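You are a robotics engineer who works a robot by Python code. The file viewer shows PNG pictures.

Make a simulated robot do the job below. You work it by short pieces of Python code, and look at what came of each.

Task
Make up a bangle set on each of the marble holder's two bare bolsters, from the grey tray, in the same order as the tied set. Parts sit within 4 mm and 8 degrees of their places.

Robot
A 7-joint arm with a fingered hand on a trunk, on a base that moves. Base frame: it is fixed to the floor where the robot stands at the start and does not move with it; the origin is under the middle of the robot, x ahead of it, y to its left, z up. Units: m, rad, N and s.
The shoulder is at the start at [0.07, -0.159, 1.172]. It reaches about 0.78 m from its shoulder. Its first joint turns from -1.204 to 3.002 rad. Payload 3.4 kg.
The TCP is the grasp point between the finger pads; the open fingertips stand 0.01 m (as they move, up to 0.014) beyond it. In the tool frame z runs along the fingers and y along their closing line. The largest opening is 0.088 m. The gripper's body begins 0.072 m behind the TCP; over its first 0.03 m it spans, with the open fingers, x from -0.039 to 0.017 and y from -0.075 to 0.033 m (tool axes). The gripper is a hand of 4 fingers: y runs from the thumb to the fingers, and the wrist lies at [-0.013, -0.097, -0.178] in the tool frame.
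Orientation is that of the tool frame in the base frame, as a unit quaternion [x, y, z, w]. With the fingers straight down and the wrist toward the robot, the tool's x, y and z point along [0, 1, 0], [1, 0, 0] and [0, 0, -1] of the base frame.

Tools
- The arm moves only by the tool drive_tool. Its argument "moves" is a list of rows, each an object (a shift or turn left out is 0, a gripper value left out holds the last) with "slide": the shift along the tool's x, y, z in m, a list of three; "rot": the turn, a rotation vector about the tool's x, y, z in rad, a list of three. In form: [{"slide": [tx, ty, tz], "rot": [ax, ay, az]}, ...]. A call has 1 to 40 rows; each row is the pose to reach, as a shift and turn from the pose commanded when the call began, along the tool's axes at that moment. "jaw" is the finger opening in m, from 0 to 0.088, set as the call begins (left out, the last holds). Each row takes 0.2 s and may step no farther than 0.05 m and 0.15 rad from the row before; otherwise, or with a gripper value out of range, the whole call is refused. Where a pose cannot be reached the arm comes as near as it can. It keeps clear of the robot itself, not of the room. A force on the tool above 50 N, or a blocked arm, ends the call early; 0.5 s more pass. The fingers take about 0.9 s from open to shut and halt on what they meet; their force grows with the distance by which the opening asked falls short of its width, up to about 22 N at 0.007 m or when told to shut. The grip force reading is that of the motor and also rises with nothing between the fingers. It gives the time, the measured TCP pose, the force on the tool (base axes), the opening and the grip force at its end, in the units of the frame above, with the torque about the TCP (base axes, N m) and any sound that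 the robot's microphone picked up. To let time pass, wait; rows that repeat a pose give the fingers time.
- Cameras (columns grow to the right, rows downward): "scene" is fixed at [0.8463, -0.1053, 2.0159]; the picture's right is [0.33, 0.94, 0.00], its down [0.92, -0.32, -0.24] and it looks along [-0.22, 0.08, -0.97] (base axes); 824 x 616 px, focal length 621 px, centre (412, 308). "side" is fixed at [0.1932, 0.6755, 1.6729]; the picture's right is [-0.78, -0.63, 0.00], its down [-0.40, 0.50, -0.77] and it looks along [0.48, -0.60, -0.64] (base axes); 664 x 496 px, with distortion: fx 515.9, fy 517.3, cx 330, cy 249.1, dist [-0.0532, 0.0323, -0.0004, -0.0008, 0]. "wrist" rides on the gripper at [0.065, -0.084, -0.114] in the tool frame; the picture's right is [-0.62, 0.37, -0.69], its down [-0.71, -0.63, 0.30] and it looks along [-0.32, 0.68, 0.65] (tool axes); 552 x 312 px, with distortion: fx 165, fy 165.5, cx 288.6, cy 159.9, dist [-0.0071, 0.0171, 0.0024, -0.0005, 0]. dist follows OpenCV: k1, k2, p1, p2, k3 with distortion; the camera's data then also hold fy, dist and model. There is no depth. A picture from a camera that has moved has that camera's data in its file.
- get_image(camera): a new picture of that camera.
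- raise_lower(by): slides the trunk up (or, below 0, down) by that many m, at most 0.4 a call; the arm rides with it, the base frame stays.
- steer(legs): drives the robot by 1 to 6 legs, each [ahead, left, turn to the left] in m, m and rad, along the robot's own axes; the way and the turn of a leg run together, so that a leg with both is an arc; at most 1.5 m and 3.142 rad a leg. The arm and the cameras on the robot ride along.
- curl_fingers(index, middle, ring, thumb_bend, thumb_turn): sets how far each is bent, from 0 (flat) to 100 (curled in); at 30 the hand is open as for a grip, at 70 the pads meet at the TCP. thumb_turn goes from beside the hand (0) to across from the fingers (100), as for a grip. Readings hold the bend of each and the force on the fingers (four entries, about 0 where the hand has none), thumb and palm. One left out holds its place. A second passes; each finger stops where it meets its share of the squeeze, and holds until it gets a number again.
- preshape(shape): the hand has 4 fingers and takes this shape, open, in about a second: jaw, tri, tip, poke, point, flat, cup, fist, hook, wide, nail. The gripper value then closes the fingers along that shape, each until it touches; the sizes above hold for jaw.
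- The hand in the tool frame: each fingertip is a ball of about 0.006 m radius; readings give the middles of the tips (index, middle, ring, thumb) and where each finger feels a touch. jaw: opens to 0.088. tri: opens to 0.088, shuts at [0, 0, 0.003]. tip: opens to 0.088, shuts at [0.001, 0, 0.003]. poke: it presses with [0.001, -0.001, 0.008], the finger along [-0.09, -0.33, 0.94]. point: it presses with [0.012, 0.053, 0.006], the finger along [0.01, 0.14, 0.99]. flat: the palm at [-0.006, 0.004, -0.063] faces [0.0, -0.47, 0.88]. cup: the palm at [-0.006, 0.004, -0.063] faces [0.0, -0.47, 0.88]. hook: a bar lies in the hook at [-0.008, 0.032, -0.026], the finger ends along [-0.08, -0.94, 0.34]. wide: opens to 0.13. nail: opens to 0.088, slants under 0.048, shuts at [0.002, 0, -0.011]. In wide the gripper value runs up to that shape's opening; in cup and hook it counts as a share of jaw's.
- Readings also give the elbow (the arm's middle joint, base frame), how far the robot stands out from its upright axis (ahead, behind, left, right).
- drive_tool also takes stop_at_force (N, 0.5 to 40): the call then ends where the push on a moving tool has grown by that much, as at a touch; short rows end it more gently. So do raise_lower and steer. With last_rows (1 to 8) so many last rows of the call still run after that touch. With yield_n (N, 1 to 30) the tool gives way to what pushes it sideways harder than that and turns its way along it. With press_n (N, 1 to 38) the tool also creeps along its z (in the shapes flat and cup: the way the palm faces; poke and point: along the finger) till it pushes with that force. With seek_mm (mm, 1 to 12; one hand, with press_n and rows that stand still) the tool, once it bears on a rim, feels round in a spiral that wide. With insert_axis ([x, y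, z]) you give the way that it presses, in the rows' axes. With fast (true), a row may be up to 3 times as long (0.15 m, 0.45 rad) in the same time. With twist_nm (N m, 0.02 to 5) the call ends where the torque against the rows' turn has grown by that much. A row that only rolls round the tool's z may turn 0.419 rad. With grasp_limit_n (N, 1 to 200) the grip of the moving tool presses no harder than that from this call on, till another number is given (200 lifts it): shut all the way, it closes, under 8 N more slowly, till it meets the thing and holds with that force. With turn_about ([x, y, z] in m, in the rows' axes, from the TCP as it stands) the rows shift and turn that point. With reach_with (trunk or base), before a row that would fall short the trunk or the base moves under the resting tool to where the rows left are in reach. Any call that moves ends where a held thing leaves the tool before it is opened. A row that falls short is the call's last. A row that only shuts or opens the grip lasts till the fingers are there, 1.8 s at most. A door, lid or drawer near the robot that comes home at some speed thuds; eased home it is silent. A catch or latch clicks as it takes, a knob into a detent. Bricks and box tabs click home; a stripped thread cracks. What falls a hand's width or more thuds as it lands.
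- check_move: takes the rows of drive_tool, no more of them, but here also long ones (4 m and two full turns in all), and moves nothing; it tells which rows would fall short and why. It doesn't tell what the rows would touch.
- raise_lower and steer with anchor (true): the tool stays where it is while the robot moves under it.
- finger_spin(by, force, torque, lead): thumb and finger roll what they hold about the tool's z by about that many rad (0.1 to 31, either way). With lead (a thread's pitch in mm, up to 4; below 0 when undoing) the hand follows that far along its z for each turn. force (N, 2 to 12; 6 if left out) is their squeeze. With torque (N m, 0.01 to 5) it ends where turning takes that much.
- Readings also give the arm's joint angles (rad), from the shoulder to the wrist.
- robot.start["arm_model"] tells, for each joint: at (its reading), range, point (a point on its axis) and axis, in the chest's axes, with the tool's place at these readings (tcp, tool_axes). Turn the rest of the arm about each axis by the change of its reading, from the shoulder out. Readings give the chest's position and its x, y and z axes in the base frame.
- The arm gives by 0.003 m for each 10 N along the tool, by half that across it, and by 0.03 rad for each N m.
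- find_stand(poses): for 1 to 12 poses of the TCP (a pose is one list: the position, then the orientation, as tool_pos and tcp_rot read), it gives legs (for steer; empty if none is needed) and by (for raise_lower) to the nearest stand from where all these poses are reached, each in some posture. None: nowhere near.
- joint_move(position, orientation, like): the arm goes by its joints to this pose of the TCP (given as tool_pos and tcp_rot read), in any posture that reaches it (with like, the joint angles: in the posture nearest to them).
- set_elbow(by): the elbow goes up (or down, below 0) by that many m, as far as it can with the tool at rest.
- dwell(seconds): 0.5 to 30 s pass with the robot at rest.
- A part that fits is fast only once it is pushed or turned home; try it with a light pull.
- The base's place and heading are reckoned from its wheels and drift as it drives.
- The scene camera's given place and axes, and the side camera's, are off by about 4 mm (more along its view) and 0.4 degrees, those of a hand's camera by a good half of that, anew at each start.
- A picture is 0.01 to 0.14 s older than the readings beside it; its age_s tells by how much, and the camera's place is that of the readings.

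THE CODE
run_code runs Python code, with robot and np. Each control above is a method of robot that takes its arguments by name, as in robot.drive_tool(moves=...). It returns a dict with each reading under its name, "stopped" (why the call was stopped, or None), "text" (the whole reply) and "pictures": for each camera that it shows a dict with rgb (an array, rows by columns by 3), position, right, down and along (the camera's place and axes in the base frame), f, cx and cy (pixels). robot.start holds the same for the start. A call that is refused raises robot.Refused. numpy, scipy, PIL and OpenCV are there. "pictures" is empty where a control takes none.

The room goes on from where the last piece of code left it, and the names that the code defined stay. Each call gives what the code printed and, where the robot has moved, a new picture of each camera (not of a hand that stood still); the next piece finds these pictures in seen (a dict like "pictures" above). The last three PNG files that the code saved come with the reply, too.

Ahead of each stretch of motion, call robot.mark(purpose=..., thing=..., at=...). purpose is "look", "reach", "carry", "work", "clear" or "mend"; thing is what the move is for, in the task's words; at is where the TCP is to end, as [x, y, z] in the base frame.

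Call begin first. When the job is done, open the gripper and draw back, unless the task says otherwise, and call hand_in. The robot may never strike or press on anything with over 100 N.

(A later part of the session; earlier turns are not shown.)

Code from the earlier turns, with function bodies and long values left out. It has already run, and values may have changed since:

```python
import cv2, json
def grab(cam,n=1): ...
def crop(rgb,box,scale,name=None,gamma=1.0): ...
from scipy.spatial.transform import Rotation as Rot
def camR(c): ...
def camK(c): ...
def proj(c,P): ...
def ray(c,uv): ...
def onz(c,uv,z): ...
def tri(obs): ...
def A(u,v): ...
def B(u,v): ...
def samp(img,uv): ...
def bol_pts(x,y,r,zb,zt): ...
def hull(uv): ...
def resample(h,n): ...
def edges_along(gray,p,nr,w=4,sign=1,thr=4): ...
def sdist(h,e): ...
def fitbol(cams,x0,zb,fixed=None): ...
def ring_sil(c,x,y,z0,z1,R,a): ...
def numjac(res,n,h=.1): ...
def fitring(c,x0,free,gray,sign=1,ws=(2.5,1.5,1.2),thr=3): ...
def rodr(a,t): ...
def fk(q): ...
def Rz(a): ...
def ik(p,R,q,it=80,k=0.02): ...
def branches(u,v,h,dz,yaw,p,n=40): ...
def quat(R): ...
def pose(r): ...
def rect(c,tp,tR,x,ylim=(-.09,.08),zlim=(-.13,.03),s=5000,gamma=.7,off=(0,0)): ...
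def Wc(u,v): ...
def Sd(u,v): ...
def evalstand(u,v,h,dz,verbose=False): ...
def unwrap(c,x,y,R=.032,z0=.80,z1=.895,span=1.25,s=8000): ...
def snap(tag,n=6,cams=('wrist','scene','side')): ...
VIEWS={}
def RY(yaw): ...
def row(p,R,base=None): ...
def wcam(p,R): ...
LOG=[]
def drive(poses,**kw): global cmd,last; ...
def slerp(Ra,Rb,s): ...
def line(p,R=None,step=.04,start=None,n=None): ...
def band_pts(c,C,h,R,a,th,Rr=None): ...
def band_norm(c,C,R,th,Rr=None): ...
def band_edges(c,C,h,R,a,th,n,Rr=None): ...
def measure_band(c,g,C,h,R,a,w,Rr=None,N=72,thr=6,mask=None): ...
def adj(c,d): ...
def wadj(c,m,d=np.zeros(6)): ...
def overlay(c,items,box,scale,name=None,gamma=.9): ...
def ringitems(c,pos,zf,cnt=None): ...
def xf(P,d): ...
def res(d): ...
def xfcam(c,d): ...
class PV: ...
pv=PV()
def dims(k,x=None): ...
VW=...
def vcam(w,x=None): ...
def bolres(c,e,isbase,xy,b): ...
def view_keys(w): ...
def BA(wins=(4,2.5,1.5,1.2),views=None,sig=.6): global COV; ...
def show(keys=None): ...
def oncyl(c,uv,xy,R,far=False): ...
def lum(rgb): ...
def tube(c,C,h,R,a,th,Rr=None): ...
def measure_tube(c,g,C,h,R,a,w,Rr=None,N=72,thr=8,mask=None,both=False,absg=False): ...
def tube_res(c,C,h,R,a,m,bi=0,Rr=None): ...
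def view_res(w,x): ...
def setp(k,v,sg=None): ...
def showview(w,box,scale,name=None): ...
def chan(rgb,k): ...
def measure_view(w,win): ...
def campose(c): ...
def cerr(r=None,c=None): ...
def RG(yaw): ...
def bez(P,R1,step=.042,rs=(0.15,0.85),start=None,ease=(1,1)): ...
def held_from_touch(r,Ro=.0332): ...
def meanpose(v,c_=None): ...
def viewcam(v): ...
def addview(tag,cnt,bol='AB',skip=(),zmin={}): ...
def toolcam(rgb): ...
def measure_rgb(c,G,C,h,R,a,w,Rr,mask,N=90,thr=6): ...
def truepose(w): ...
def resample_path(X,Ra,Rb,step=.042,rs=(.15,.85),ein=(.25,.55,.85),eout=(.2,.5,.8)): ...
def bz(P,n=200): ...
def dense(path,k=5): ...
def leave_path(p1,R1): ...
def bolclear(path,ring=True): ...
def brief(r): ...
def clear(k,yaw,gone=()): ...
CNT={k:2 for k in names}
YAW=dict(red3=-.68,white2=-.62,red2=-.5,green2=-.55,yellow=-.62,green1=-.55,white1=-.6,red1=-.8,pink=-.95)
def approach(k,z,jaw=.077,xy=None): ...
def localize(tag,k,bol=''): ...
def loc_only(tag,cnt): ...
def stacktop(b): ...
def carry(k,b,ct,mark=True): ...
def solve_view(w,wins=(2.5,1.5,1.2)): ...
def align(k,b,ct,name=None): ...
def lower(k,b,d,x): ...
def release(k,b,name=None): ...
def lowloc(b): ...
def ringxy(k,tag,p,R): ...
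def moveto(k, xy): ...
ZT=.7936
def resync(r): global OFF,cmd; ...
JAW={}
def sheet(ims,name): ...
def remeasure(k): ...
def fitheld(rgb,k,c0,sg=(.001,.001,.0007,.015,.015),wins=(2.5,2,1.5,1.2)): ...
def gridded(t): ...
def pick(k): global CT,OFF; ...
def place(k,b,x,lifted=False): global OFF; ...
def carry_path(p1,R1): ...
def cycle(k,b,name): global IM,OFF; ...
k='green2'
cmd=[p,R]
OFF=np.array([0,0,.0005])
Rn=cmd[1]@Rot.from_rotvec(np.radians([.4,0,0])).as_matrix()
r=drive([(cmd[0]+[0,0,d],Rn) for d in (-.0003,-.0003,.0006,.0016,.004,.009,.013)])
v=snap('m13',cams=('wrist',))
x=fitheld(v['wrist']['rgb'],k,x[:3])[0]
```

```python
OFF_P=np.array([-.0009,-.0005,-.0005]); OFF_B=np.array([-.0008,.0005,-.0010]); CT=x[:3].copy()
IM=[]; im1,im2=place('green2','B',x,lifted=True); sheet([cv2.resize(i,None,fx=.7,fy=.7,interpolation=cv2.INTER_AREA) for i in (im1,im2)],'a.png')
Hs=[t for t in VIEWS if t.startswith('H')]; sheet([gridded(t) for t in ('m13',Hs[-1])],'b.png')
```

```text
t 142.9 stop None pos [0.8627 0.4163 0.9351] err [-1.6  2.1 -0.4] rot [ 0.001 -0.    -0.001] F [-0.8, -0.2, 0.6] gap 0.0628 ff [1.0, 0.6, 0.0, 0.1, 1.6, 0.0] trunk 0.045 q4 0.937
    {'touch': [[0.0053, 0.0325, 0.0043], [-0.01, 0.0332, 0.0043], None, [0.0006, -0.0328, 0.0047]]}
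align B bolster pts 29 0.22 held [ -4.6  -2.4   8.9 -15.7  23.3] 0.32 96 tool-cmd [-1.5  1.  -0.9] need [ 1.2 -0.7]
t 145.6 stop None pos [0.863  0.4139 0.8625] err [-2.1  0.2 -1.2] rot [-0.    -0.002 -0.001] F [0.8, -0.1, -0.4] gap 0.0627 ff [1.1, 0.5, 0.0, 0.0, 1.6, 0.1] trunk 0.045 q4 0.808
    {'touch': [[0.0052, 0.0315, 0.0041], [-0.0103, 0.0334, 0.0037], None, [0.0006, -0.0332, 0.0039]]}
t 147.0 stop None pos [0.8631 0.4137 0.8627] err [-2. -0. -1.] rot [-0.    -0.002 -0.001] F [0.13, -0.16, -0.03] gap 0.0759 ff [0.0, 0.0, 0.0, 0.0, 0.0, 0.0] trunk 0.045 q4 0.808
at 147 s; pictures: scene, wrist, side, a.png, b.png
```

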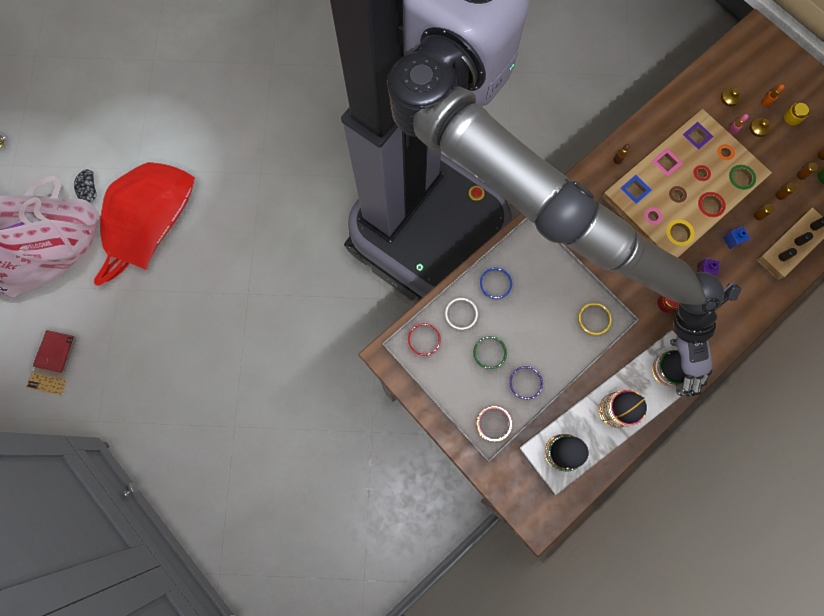

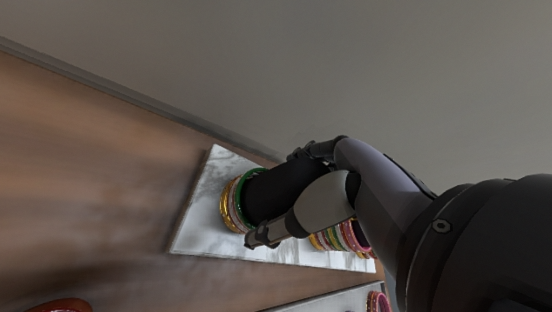

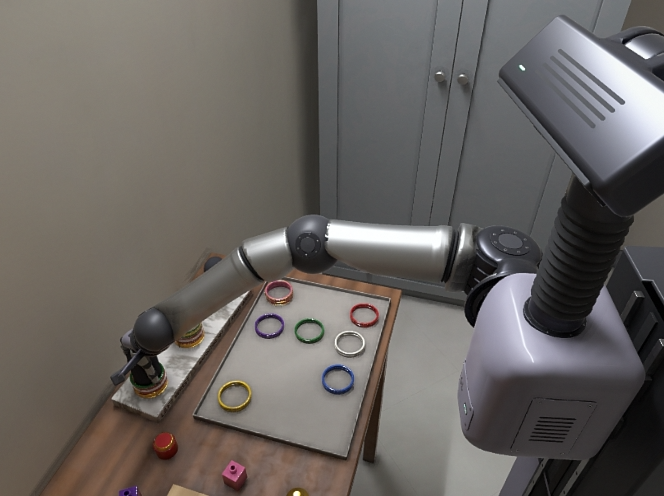

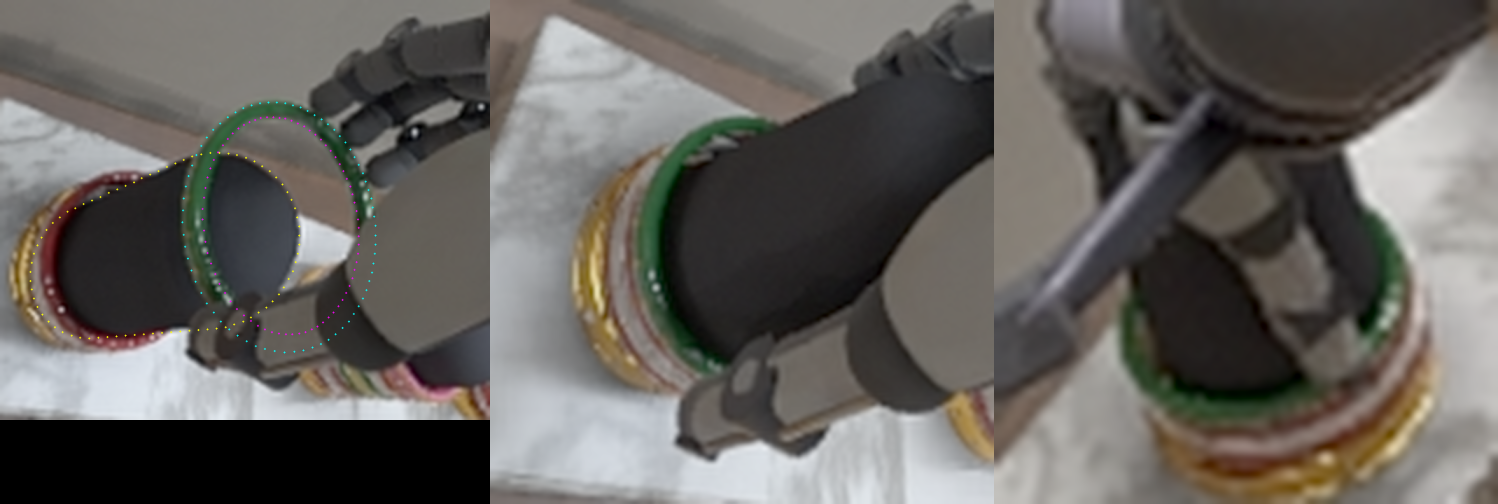

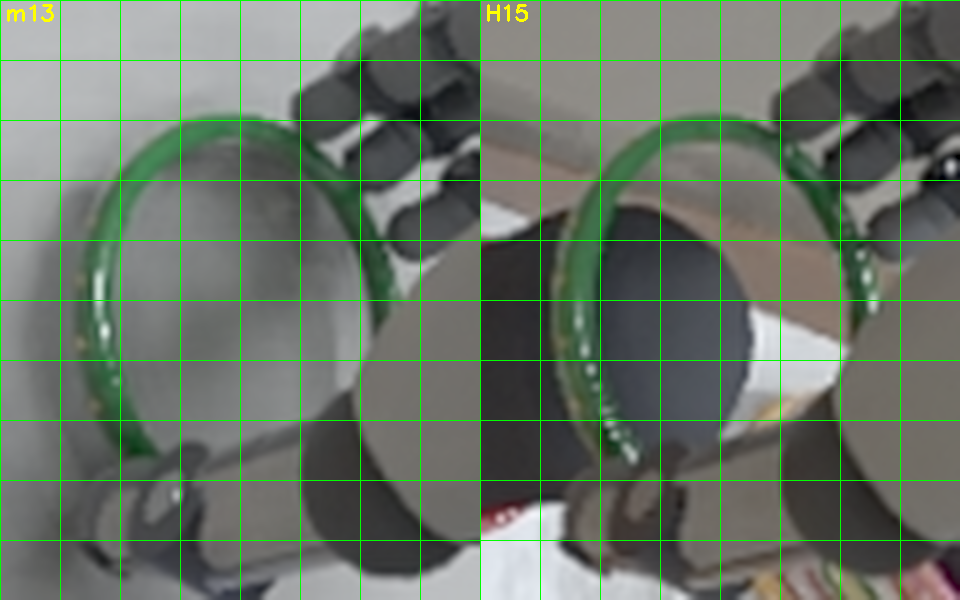

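```python
OFF_P=np.array([-.0012,-.0005,-.0005]); OFF_B=np.array([-.0012,.0006,-.0010])
TILT=Rot.from_rotvec(np.radians([-.45,-.1,0])).as_matrix()
def pick(k):
    global CT,OFF
    n_=CNT[k]; h=dims(k)[0]; TAG='P%s%d_%d'%(k,n_,len(VIEWS)); low=h<.008 and n_==1
    if h<.008: z=ZT+.004 if n_==2 else ZT+.0002
    else: z=ZT+(.0095 if n_==2 else .001)
    CT=np.array([-.003,-.0018 if low else -.0013,z-(pv.g('zf')[0]+(n_-.5)*h)-(.0007 if low else 0)])
    r=approach(k,z+(.0012 if n_==1 else 0),jaw=JAW.get(k,.075 if low else .076)); assert r['stopped'] is None
    p,R,C=localize(TAG,k); w=VW[-1]
    if k!='pink': C[:2]=ringxy(k,TAG,p,R)
    want=C-R@CT; want[2]=z; d=want-p
    dr=Rot.from_matrix(R.T@RG(YAW[k])).as_rotvec(); dr[2]=0
    print('   correction',np.round(d*1000,1),'tilt',np.round(dr*1000,1)); assert np.abs(d).max()<.004
    d[:2]*=.8; Rn=cmd[1]@Rot.from_rotvec(dr*(.7 if low else 0)).as_matrix(); F=1.2 if low else 3
    if n_==2 and np.abs(d[:2]).max()<.0008 and abs(d[2])<.0006: r=drive([tuple(cmd)],jaw=.058,grasp_limit_n=F)
    else: r=drive([(cmd[0]+d,Rn)]*5,jaw=.058,grasp_limit_n=F)
    if low:
        print('   bend',r['bend'],r['finger_force'])
        r=drive([(cmd[0]-[0,0,.0013],cmd[1])]*2); print('   bend',r['bend'],r['finger_force'])
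    v=snap('G'+TAG,cams=('wrist',))
    x,sd,e,n,it=fitheld(v['wrist']['rgb'],k,CT); print('   held',np.round(x*1000,1),round(e,2),n,'tips',r['fingertips'],r['finger_force'])
    im=overlay(v['wrist'],it,(215,135,335,255),5,None,.6)
    return r,x,im
cycle('yellow','A','a.png')
OFF=OFF_P; r,x,im0=pick('yellow'); sheet([im0],'b.png')
```

```text
== yellow 2 -> A
t 150.2 stop None pos [0.7192 0.3218 0.7975] err [-1.9 -0.5 -0.6] rot [-0.005 -0.002 -0.   ] F [0.3, 0.4, -0.1] gap 0.0753 ff [0.0, 0.0, 0.1, 0.0, 0.0, 0.1] trunk 0.045 q4 1.695
loc Pyellow2_62 n 36 res 0.12 tool [0.7198 0.3216 0.7977] tool-cmd [-1.3 -0.7 -0.4] ring in tool [-2.8 -1.3  7.9] sd [0.3 0.3 0.5]
ring yellow [0.718  0.3191] shift [-0.1  0. ] 39 0.14
   correction [-0.   0.2 -0.1] tilt [1.5 2.1 0. ]
t 151.4 stop None pos [0.7192 0.3219 0.7976] err [-1.9 -0.4 -0.5] rot [-0.001 -0.004  0.001] F [0.06, -0.08, 0.04] gap 0.0588 ff [2.5, 1.0, 0.4, 0.0, 3.9, 0.0] trunk 0.045 q4 1.693
    {'touch': [[0.0051, 0.0313, 0.0029], [-0.0092, 0.0316, 0.0032], [-0.0215, 0.0257, 0.0026], [0.0004, -0.0352, 0.0025]]}
   held [-2.9 -1.3  7.8 -3.  13.5] 0.29 70 tips [[0.0046, 0.0353, 0.0033], [-0.01, 0.037, 0.0026], [-0.0226, 0.031, 0.0003], [0.0006, -0.039, 0.0026]] 2.8
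t 154.6 stop None pos [0.9381 0.1539 0.9334] err [-1.5  0.  -0.9] rot [ 0.    -0.005 -0.002] F [-0.1, 0.7, -0.4] gap 0.0589 ff [2.4, 1.1, 0.3, 0.1, 3.8, 0.0] trunk 0.045 q4 1.232
    {'touch': [[0.0051, 0.0312, 0.0028], [-0.0081, 0.0318, 0.0028], [-0.0207, 0.0258, 0.0018], [-0.0003, -0.0351, 0.0024]]}
align A bolster pts 30 0.19 held [-2.4 -1.9  7.9  5.4 27.4] 0.33 87 tool-cmd [-1.7  0.1 -1.2] need [ 1.  -0.1]
t 156.4 stop None pos [0.9388 0.1536 0.8631] err [-1.5 -0.2 -0.6] rot [ 0.    -0.005 -0.002] F [0.0, 0.7, -0.1] gap 0.0589 ff [2.4, 1.0, 0.3, 0.1, 3.6, 0.0] trunk 0.045 q4 1.126
    {'touch': [[0.0042, 0.0316, 0.0028], [-0.008, 0.0324, 0.0032], [-0.0211, 0.0256, 0.0016], [-0.0001, -0.0355, 0.0024]]}
t 157.6 stop None pos [0.9388 0.1536 0.8632] err [-1.5 -0.2 -0.5] rot [ 0.    -0.005 -0.002] F [-0.01, -0.16, 0.0] gap 0.0749 ff [0.0, 0.0, 0.0, 0.0, 0.0, 0.0] trunk 0.045 q4 1.126
   remeasure scene yellow shift [-0.7  1.8] 160 0.2
t 161.2 stop None pos [0.7197 0.3221 0.795 ] err [-1.9 -0.1 -0.5] rot [ 0.004 -0.003  0.004] F [0.5, 0.5, -0.4] gap 0.0713 ff [0.0, 0.0, 0.0, 0.1, 0.0, 0.0] trunk 0.045 q4 1.695
loc Pyellow1_66 n 44 res 0.1 tool [0.72   0.3205 0.7961] tool-cmd [-1.6 -1.7  0.6] ring in tool [-1.8 -1.8 12.3] sd [0.3 0.3 0.4]
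ring yellow [0.718  0.3192] shift [-0.   0.1] 48 0.07
   correction [ 0.3  1.3 -2.3] tilt [ 2.1 -1.5  0. ]
t 162.7 stop None pos [0.7204 0.3228 0.7932] err [-1.4 -0.4  0. ] rot [ 0.006 -0.006  0.004] F [-0.07, -0.15, 1.04] gap 0.0598 ff [1.5, 0.2, 0.0, 0.0, 1.6, 0.1] trunk 0.045 q4 1.688
    {'touch': [[0.0047, 0.0329, 0.0042], None, None, [0.0009, -0.0326, 0.0032]]}
   bend [42.0, 40.0, 46.0, 44.0, 99.0] 1.5
t 163.2 stop None pos [0.7204 0.3229 0.7929] err [-1.4 -0.3  1. ] rot [ 0.004 -0.007  0.004] F [0.7, -0.4, 3.5] gap 0.0598 ff [1.7, 1.2, 0.0, 0.0, 2.9, 0.0] trunk 0.045 q4 1.684
    {'touch': [[0.0056, 0.0331, 0.004], [-0.0086, 0.0391, 0.0091], None, [0.0027, -0.0377, 0.005]]}
   bend [42.0, 40.0, 46.0, 44.0, 99.0] 1.3
   held [-1.6 -0.9  9.2  0.9  7.5] 0.23 93 tips [[0.0049, 0.0368, 0.0039], [-0.0088, 0.0388, 0.0034], [-0.0224, 0.033, 0.001], [-0.0005, -0.0375, 0.0017]] 1.3
at 163 s; pictures: scene, wrist, side, a.png, b.png
```

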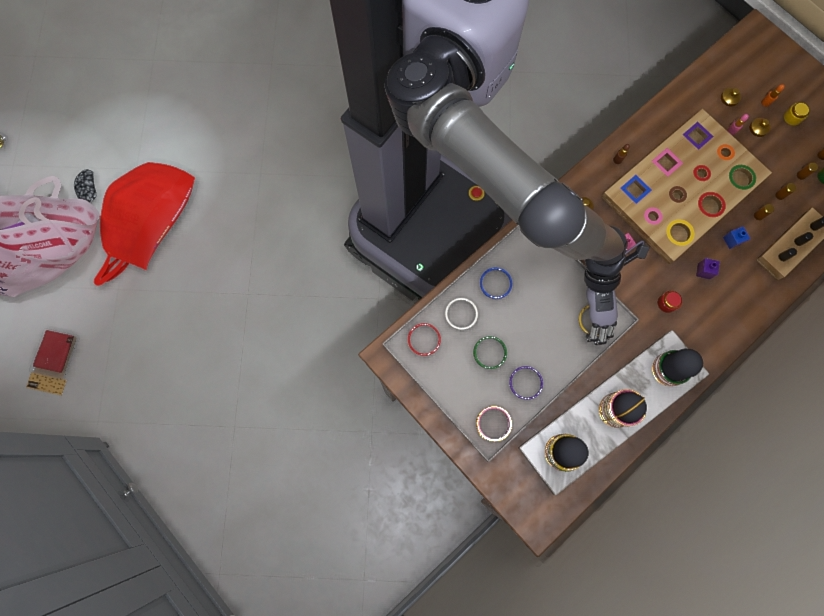

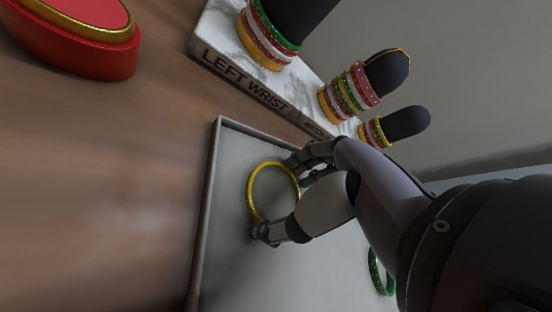

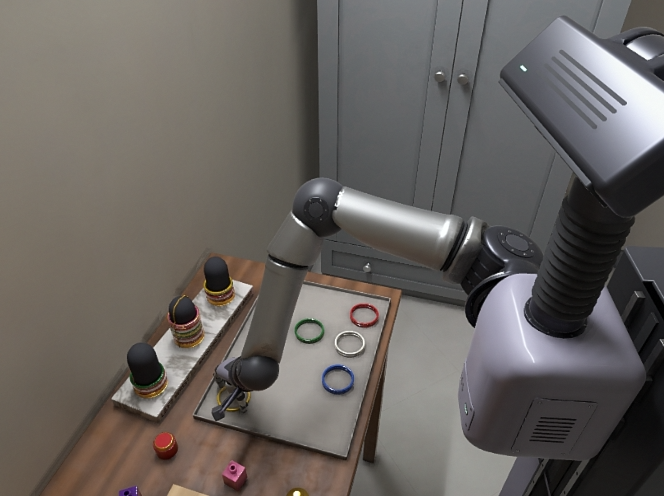

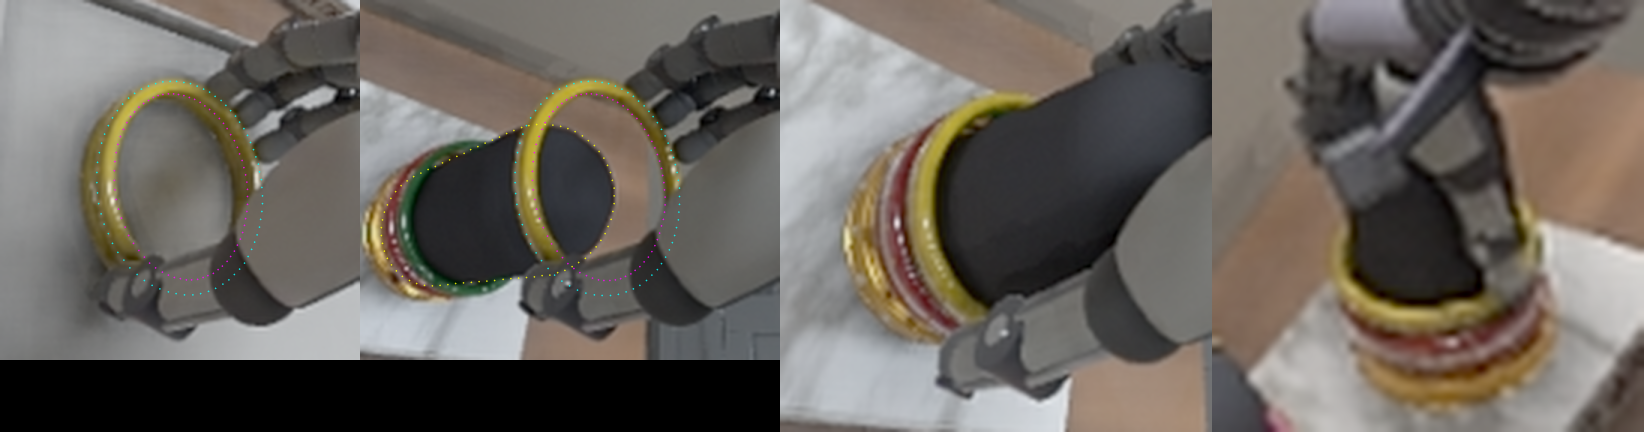

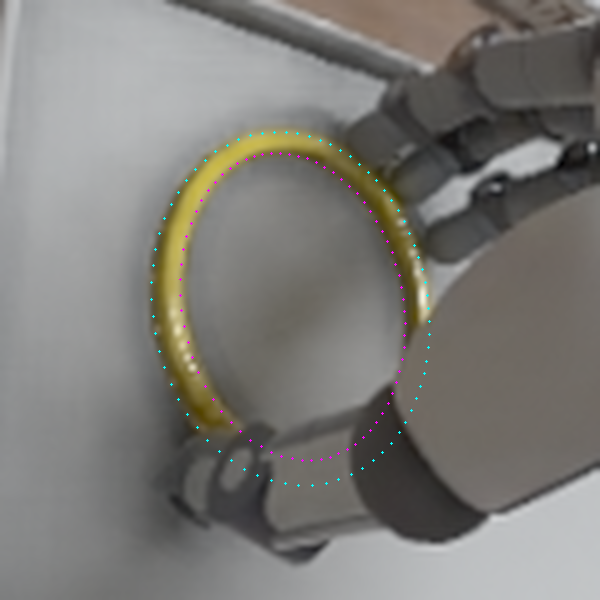

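```python
k='yellow'
r=drive([(cmd[0]+[0,0,.0018],cmd[1])]*3); print(r['fingertips'],r['finger_force'],r['bend'])
T=r.get('touch'); assert r['stopped'] is None and T[1] is not None and T[1][2]<.0065 and T[1][1]<.035,'middle not on the bangle'
r=drive([(cmd[0]-[0,0,.0019],cmd[1])]*2); print(r['fingertips'],r['finger_force'],r['bend'])
v=snap('m14',cams=('wrist',)); x=fitheld(v['wrist']['rgb'],k,x[:3])[0]; print(x*1000)
```

```text
t 163.9 stop None pos [0.7204 0.3229 0.7929] err [-1.4 -0.3 -0.8] rot [ 0.004 -0.007  0.003] F [-0.03, -0.29, 2.37] gap 0.0598 ff [1.7, 0.8, 0.1, 0.1, 2.1, 0.0] trunk 0.045 q4 1.686
    {'touch': [[0.0058, 0.0332, 0.0032], [-0.0084, 0.0371, 0.0079], None, [0.0012, -0.0349, 0.0034]]}
[[0.0049, 0.0368, 0.0039], [-0.0088, 0.0388, 0.0034], [-0.0224, 0.033, 0.001], [-0.0005, -0.0375, 0.0017]] 0.6 [42.0, 40.0, 46.0, 44.0, 99.0]
Traceback (most recent call last):
  File "code69", line 4, in <module>
    T=r.get('touch'); assert r['stopped'] is None and T[1] is not None and T[1][2]<.0065 and T[1][1]<.035,'middle not on the bangle'
                             ^^^^^^^^^^^^^^^^^^^^^^^^^^^^^^^^^^^^^^^^^^^^^^^^^^^^^^^^^^^^^^^^^^^^^^^^^^^^
AssertionError: middle not on the bangle
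at 164 s; pictures: scene, wrist, side
```

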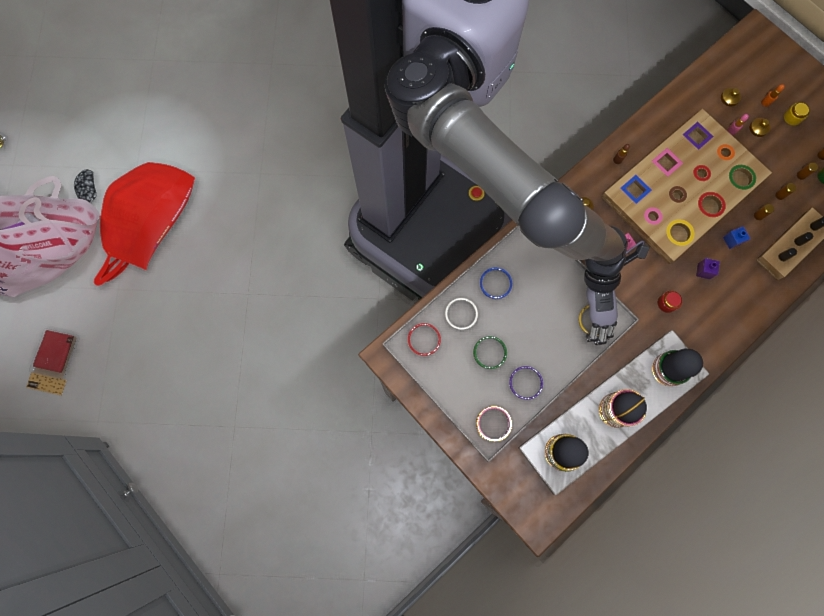

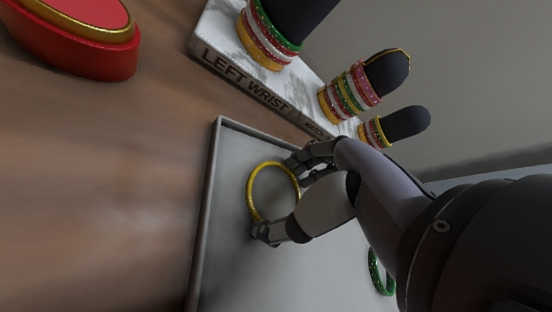

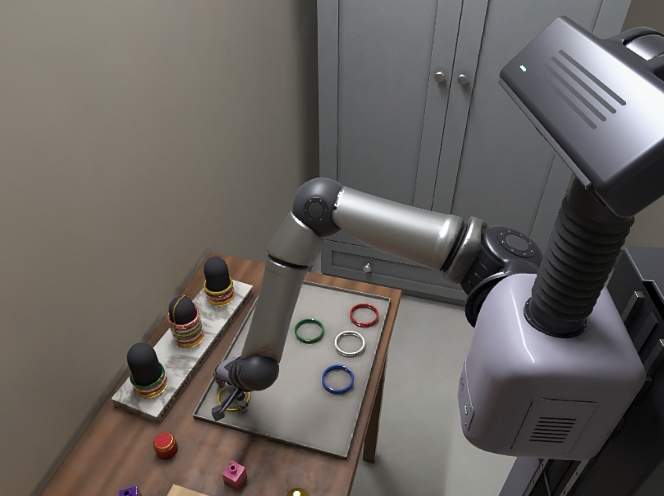

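```python
r=drive([(cmd[0]+[0,0,.0009],cmd[1])]*3); print(r['fingertips'],r['finger_force'],r['bend'])
T=r.get('touch'); assert r['stopped'] is None and T[1] is not None and T[1][2]<.0065 and T[1][1]<.035,'middle not on the bangle'
r=drive([(cmd[0]-[0,0,.0028],cmd[1])]*2); print(r['fingertips'],r['finger_force'],r['bend'])
v=snap('m14',cams=('wrist',)); x=fitheld(v['wrist']['rgb'],k,x[:3])[0]; print(x*1000)
```

```text
t 164.6 stop None pos [0.7203 0.3229 0.7932] err [-1.5 -0.3 -1.4] rot [ 0.004 -0.007  0.003] F [0.34, -0.3, 0.89] gap 0.0598 ff [1.6, 0.3, 0.0, 0.0, 1.3, 0.0] trunk 0.045 q4 1.688
    {'touch': [[0.0045, 0.0327, 0.0042], None, None, [-0.0001, -0.0327, 0.0031]]}
[[0.0049, 0.0368, 0.0039], [-0.0088, 0.0388, 0.0034], [-0.0224, 0.033, 0.001], [-0.0005, -0.0375, 0.0017]] 1.0 [42.0, 40.0, 46.0, 44.0, 99.0]
Traceback (most recent call last):
  File "code70", line 3, in <module>
    T=r.get('touch'); assert r['stopped'] is None and T[1] is not None and T[1][2]<.0065 and T[1][1]<.035,'middle not on the bangle'
                             ^^^^^^^^^^^^^^^^^^^^^^^^^^^^^^^^^^^^^^^^^^^^^^^^^^^^^^^^^^^^^^^^^^^^^^^^^^^^
AssertionError: middle not on the bangle
at 165 s; pictures: scene, wrist, side
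```

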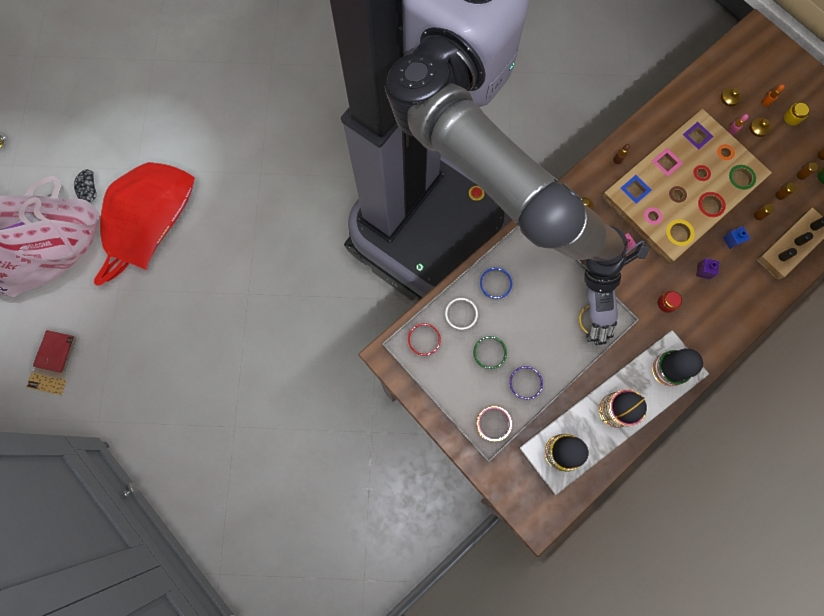

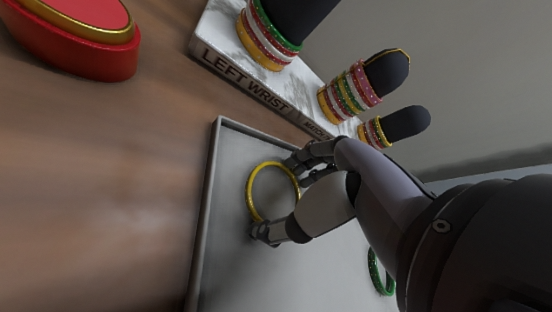

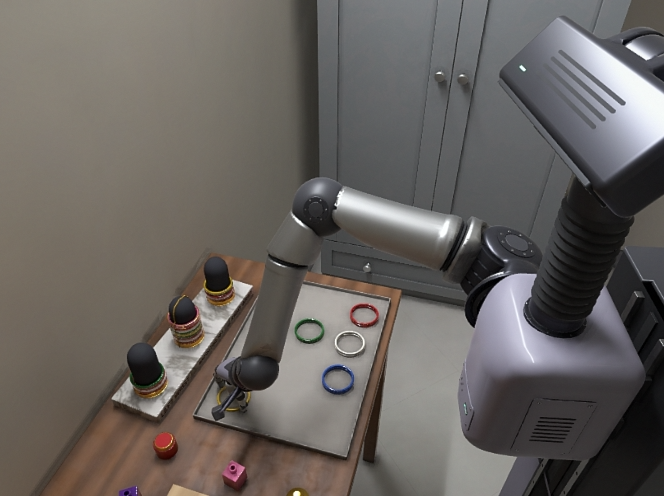

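```python
r=drive([(cmd[0]+[0,0,.0007],cmd[1])]*3); print(r['fingertips'],r['finger_force'],r['bend'])
v=snap('m14',cams=('wrist',)); x=fitheld(v['wrist']['rgb'],k,x[:3])[0]; print(x*1000)
sheet([gridded(t) for t in ([t for t in VIEWS if t.startswith('GPyellow1')][0],'m14')],'a.png')
```

```text
t 165.3 stop None pos [0.7195 0.3226 0.7947] err [-2.3 -0.6 -0.6] rot [ 0.004 -0.007  0.003] F [-0.01, 0.03, -0.1] gap 0.0598 ff [1.1, 0.0, 0.1, 0.1, 1.2, 0.1] trunk 0.045 q4 1.689
    {'touch': [[0.0044, 0.0327, 0.0053], None, None, [0.0003, -0.0323, 0.0041]]}
[[0.0054, 0.0371, 0.0035], [-0.0088, 0.0388, 0.0034], [-0.0224, 0.033, 0.001], [-0.0005, -0.0375, 0.0017]] 0.9 [42.0, 40.0, 46.0, 44.0, 99.0]
[-1.239  -1.1712  9.5786 11.6757 13.2016]
at 165 s; pictures: scene, wrist, side, a.png
```

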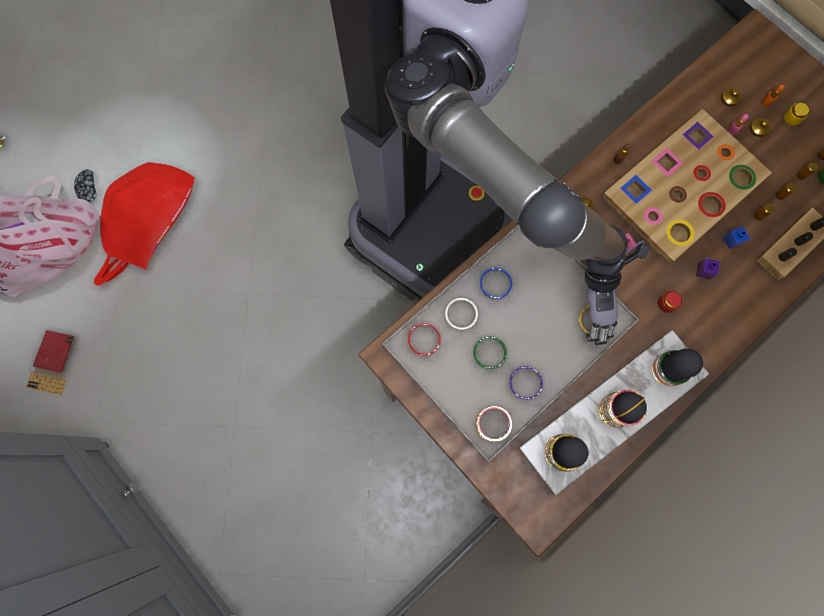

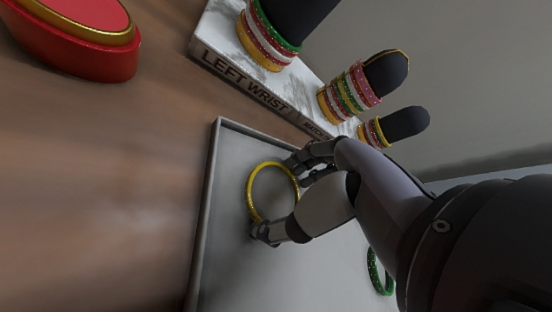

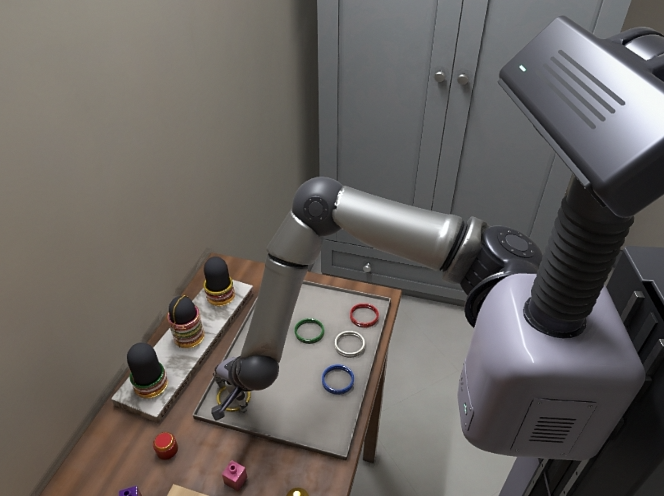

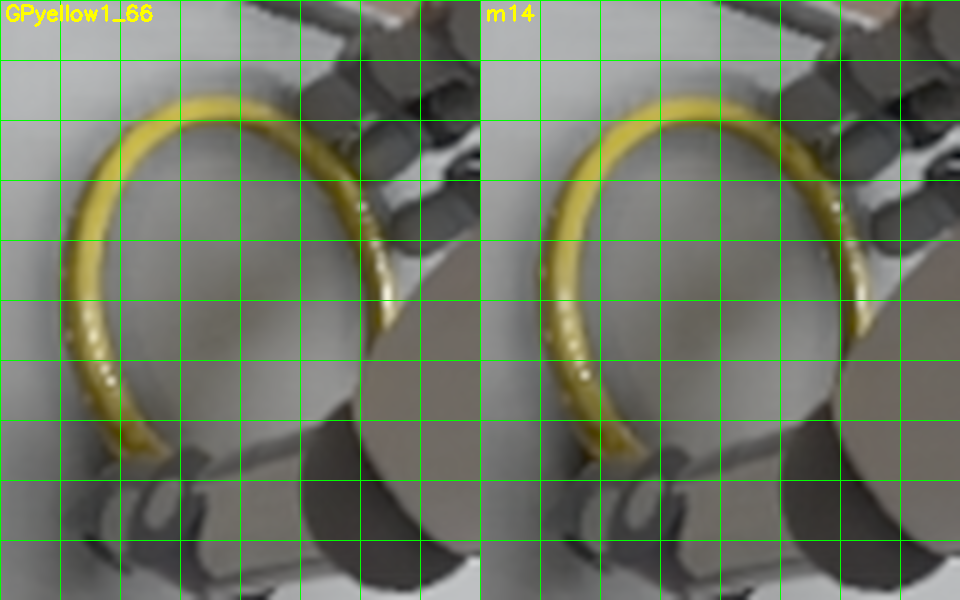

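```python
r=robot.curl_fingers(middle=44); last=r; brief(r); print(r['fingertips'],r['finger_force'],r['bend'])
T=r.get('touch'); assert T[1] is not None and T[0] is not None
r=drive([(cmd[0]-[0,0,.0034],cmd[1])]*2); print(r['fingertips'],r['finger_force'],r['bend'])
v=snap('m15',cams=('wrist',)); x=fitheld(v['wrist']['rgb'],k,x[:3])[0]; print(x*1000)
```

```text
t 166.2 stop None pos [0.7197 0.3226 0.7951] err [-2.1 -0.6 -0.2] rot [ 0.004 -0.007  0.003] F [-0.1, 0.6, 0.32] gap 0.0601 ff [1.0, 0.7, 0.0, 0.0, 1.3, 0.0] trunk 0.045 q4 1.691
    {'touch': [[0.0044, 0.0333, 0.0056], [-0.0074, 0.0331, 0.0066], None, [0.0019, -0.0334, 0.0048]]}
[[0.0051, 0.0374, 0.0032], [-0.0092, 0.0378, 0.0035], [-0.0224, 0.033, 0.001], [0.0009, -0.038, 0.003]] 1.6 [42.0, 41.0, 46.0, 41.0, 98.0]
t 166.8 stop None pos [0.7207 0.323  0.7932] err [-1.1 -0.2  1.3] rot [ 0.005 -0.009  0.004] F [0.0, -0.1, 4.0] gap 0.0604 ff [1.3, 1.2, 0.0, 0.0, 2.9, 0.1] trunk 0.045 q4 1.684
    {'touch': [[0.0043, 0.032, 0.0036], [-0.0082, 0.0332, 0.0036], None, [0.0027, -0.0377, 0.005]]}
[[0.0051, 0.0374, 0.0032], [-0.0092, 0.0378, 0.0035], [-0.0224, 0.033, 0.001], [0.0011, -0.0389, 0.0023]] 3.0 [42.0, 41.0, 46.0, 42.0, 98.0]
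[-1.4055 -1.3458  9.6106  1.2345  5.0724]
at 167 s; pictures: scene, wrist, side
```

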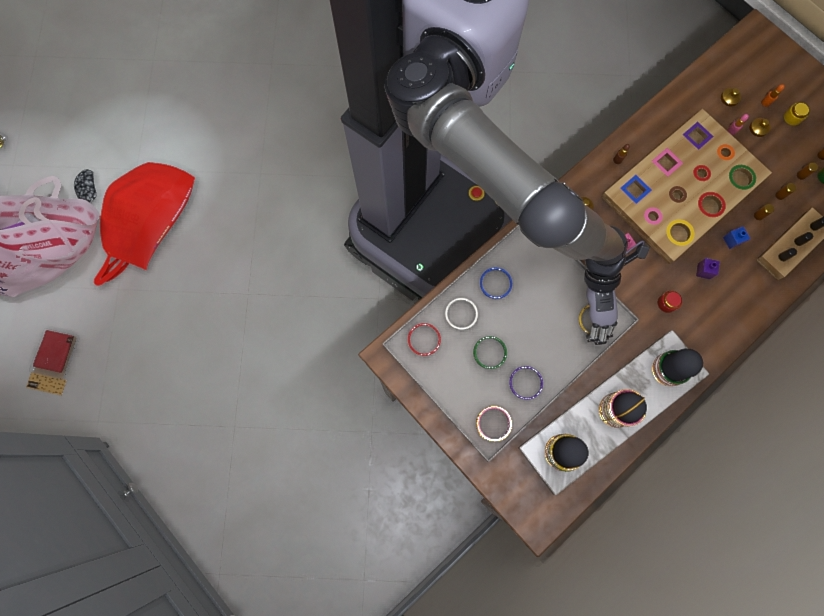

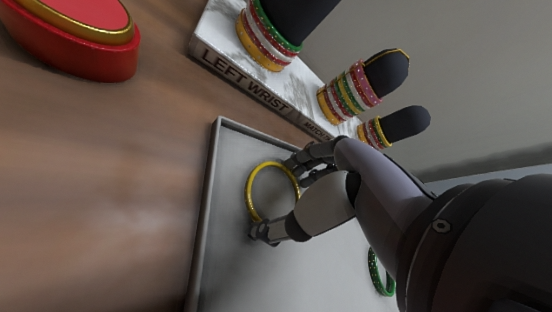

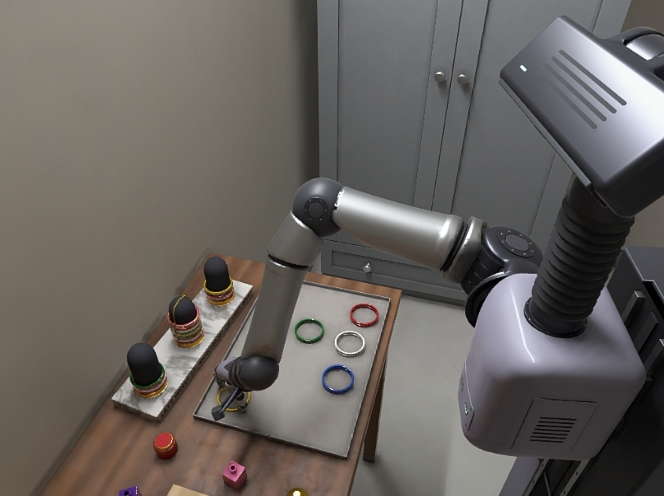

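```python
robot.mark(purpose='carry',thing='yellow bangle to the left-wrist bolster',at=[float(a) for a in np.r_[pv.g('B')+[.002,.004],.8625]])
r=drive([(cmd[0]+[0,0,d],cmd[1]) for d in (.002,.004,.009,.015)]); print(r['fingertips'],r['finger_force'],r['bend'])
v=snap('m16',cams=('wrist',)); x=fitheld(v['wrist']['rgb'],k,x[:3])[0]; print(x*1000)
sheet([gridded(t) for t in ('m15','m16')],'a.png')
```

```text
t 168.0 stop None pos [0.7199 0.3224 0.806 ] err [-1.9 -0.8 -0.9] rot [ 0.006 -0.006  0.004] F [0.4, -0.2, 0.3] gap 0.061 ff [0.6, 0.5, 0.0, 0.1, 1.2, 0.1] trunk 0.045 q4 1.714
    {'touch': [[0.0041, 0.0321, 0.0051], [-0.0078, 0.0326, 0.0051], None, [0.001, -0.0343, 0.0042]]}
[[0.0051, 0.0374, 0.0032], [-0.0092, 0.0378, 0.0035], [-0.0224, 0.033, 0.001], [0.0011, -0.0389, 0.0023]] 1.2 [42.0, 41.0, 46.0, 42.0, 98.0]
[-1.2417 -2.0769 10.0077  6.2441 15.8531]
at 168 s; pictures: scene, wrist, side, a.png
```

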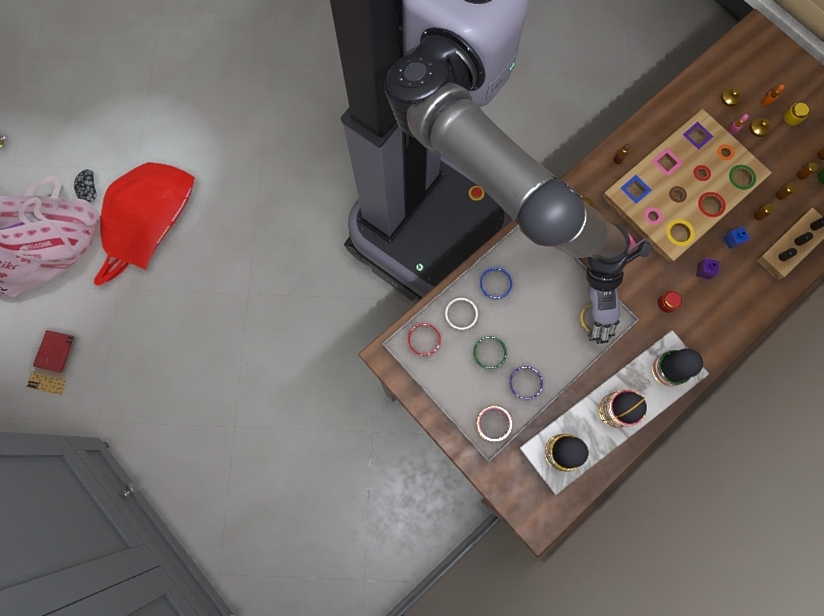

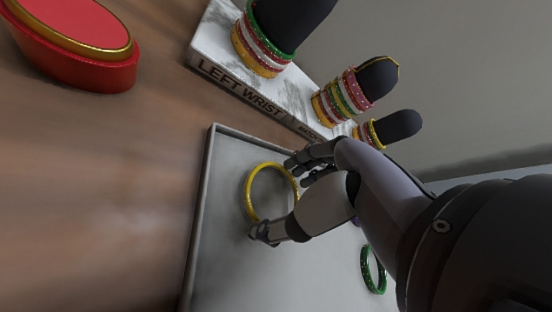

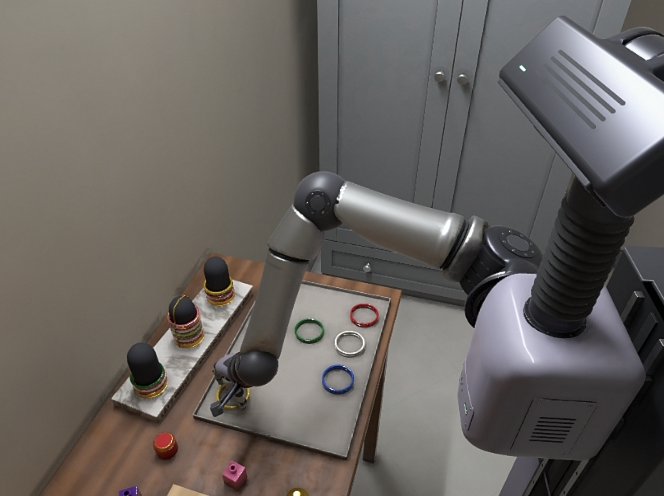

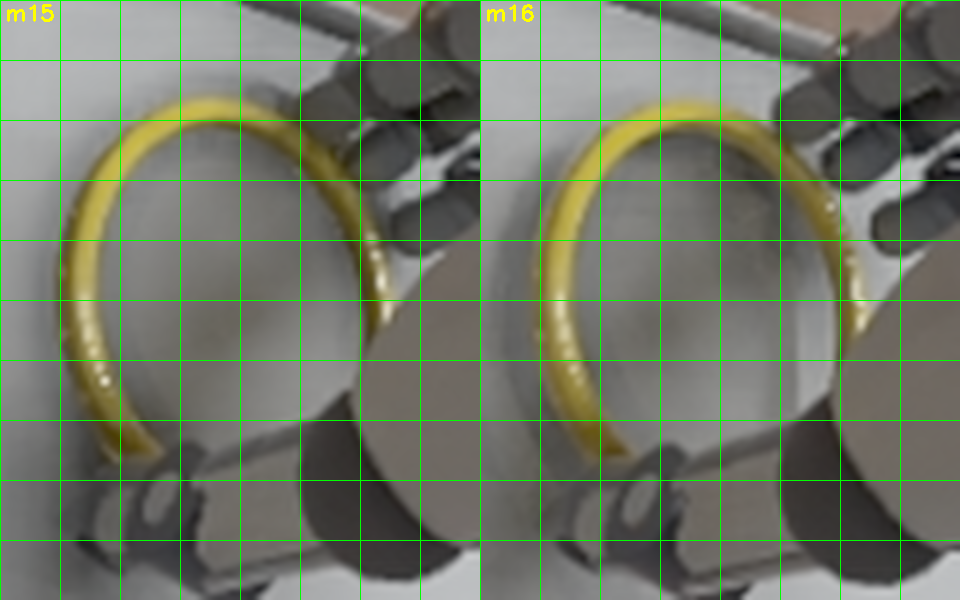

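```python
robot.mark(purpose='mend',thing='lower yellow bangle',at=[float(cmd[0][0]),float(cmd[0][1]),0.793])
Rn=cmd[1]@Rot.from_rotvec(np.radians([.6,0,0])).as_matrix()
r=drive([(cmd[0]-[0,0,d],Rn) for d in (.006,.011,.014,.0157,.0157)]); print(r['fingertips'],r['finger_force'],r['bend'])
v=snap('m17',cams=('wrist',)); x=fitheld(v['wrist']['rgb'],k,[-.0014,-.0014,.0093])[0]; print(x*1000)
sheet([gridded(t) for t in ([t for t in VIEWS if t.startswith('GPyellow1')][0],'m15','m17')],'a.png')
```

```text
t 169.9 stop stopped in row 5: the held thing left the tool; the commanded pose is now the measured one pos [0.7206 0.3221 0.7941] err [-1.2 -1.1  2.9] rot [-0.002 -0.01   0.   ] F [-0.7, 0.1, 1.9] gap 0.0611 ff [0.4, 2.0, 0.0, 0.1, 1.7, 0.0] trunk 0.046 q4 1.676
    {'touch': [[0.004, 0.0312, 0.0036], [-0.0082, 0.0346, 0.0072], None, [0.001, -0.0339, 0.003]], 'stopped in row 5': 'the held thing left the tool; the commanded pose is now the measured one'}
[[0.0051, 0.0374, 0.0032], [-0.0092, 0.037, 0.0032], [-0.0224, 0.033, 0.001], [-0.0001, -0.0392, 0.0024]] 2.2 [42.0, 42.0, 46.0, 43.0, 99.0]
[-1.5637 -2.3315  9.3007 -6.1629  7.7532]
at 170 s; pictures: scene, wrist, side, a.png
```

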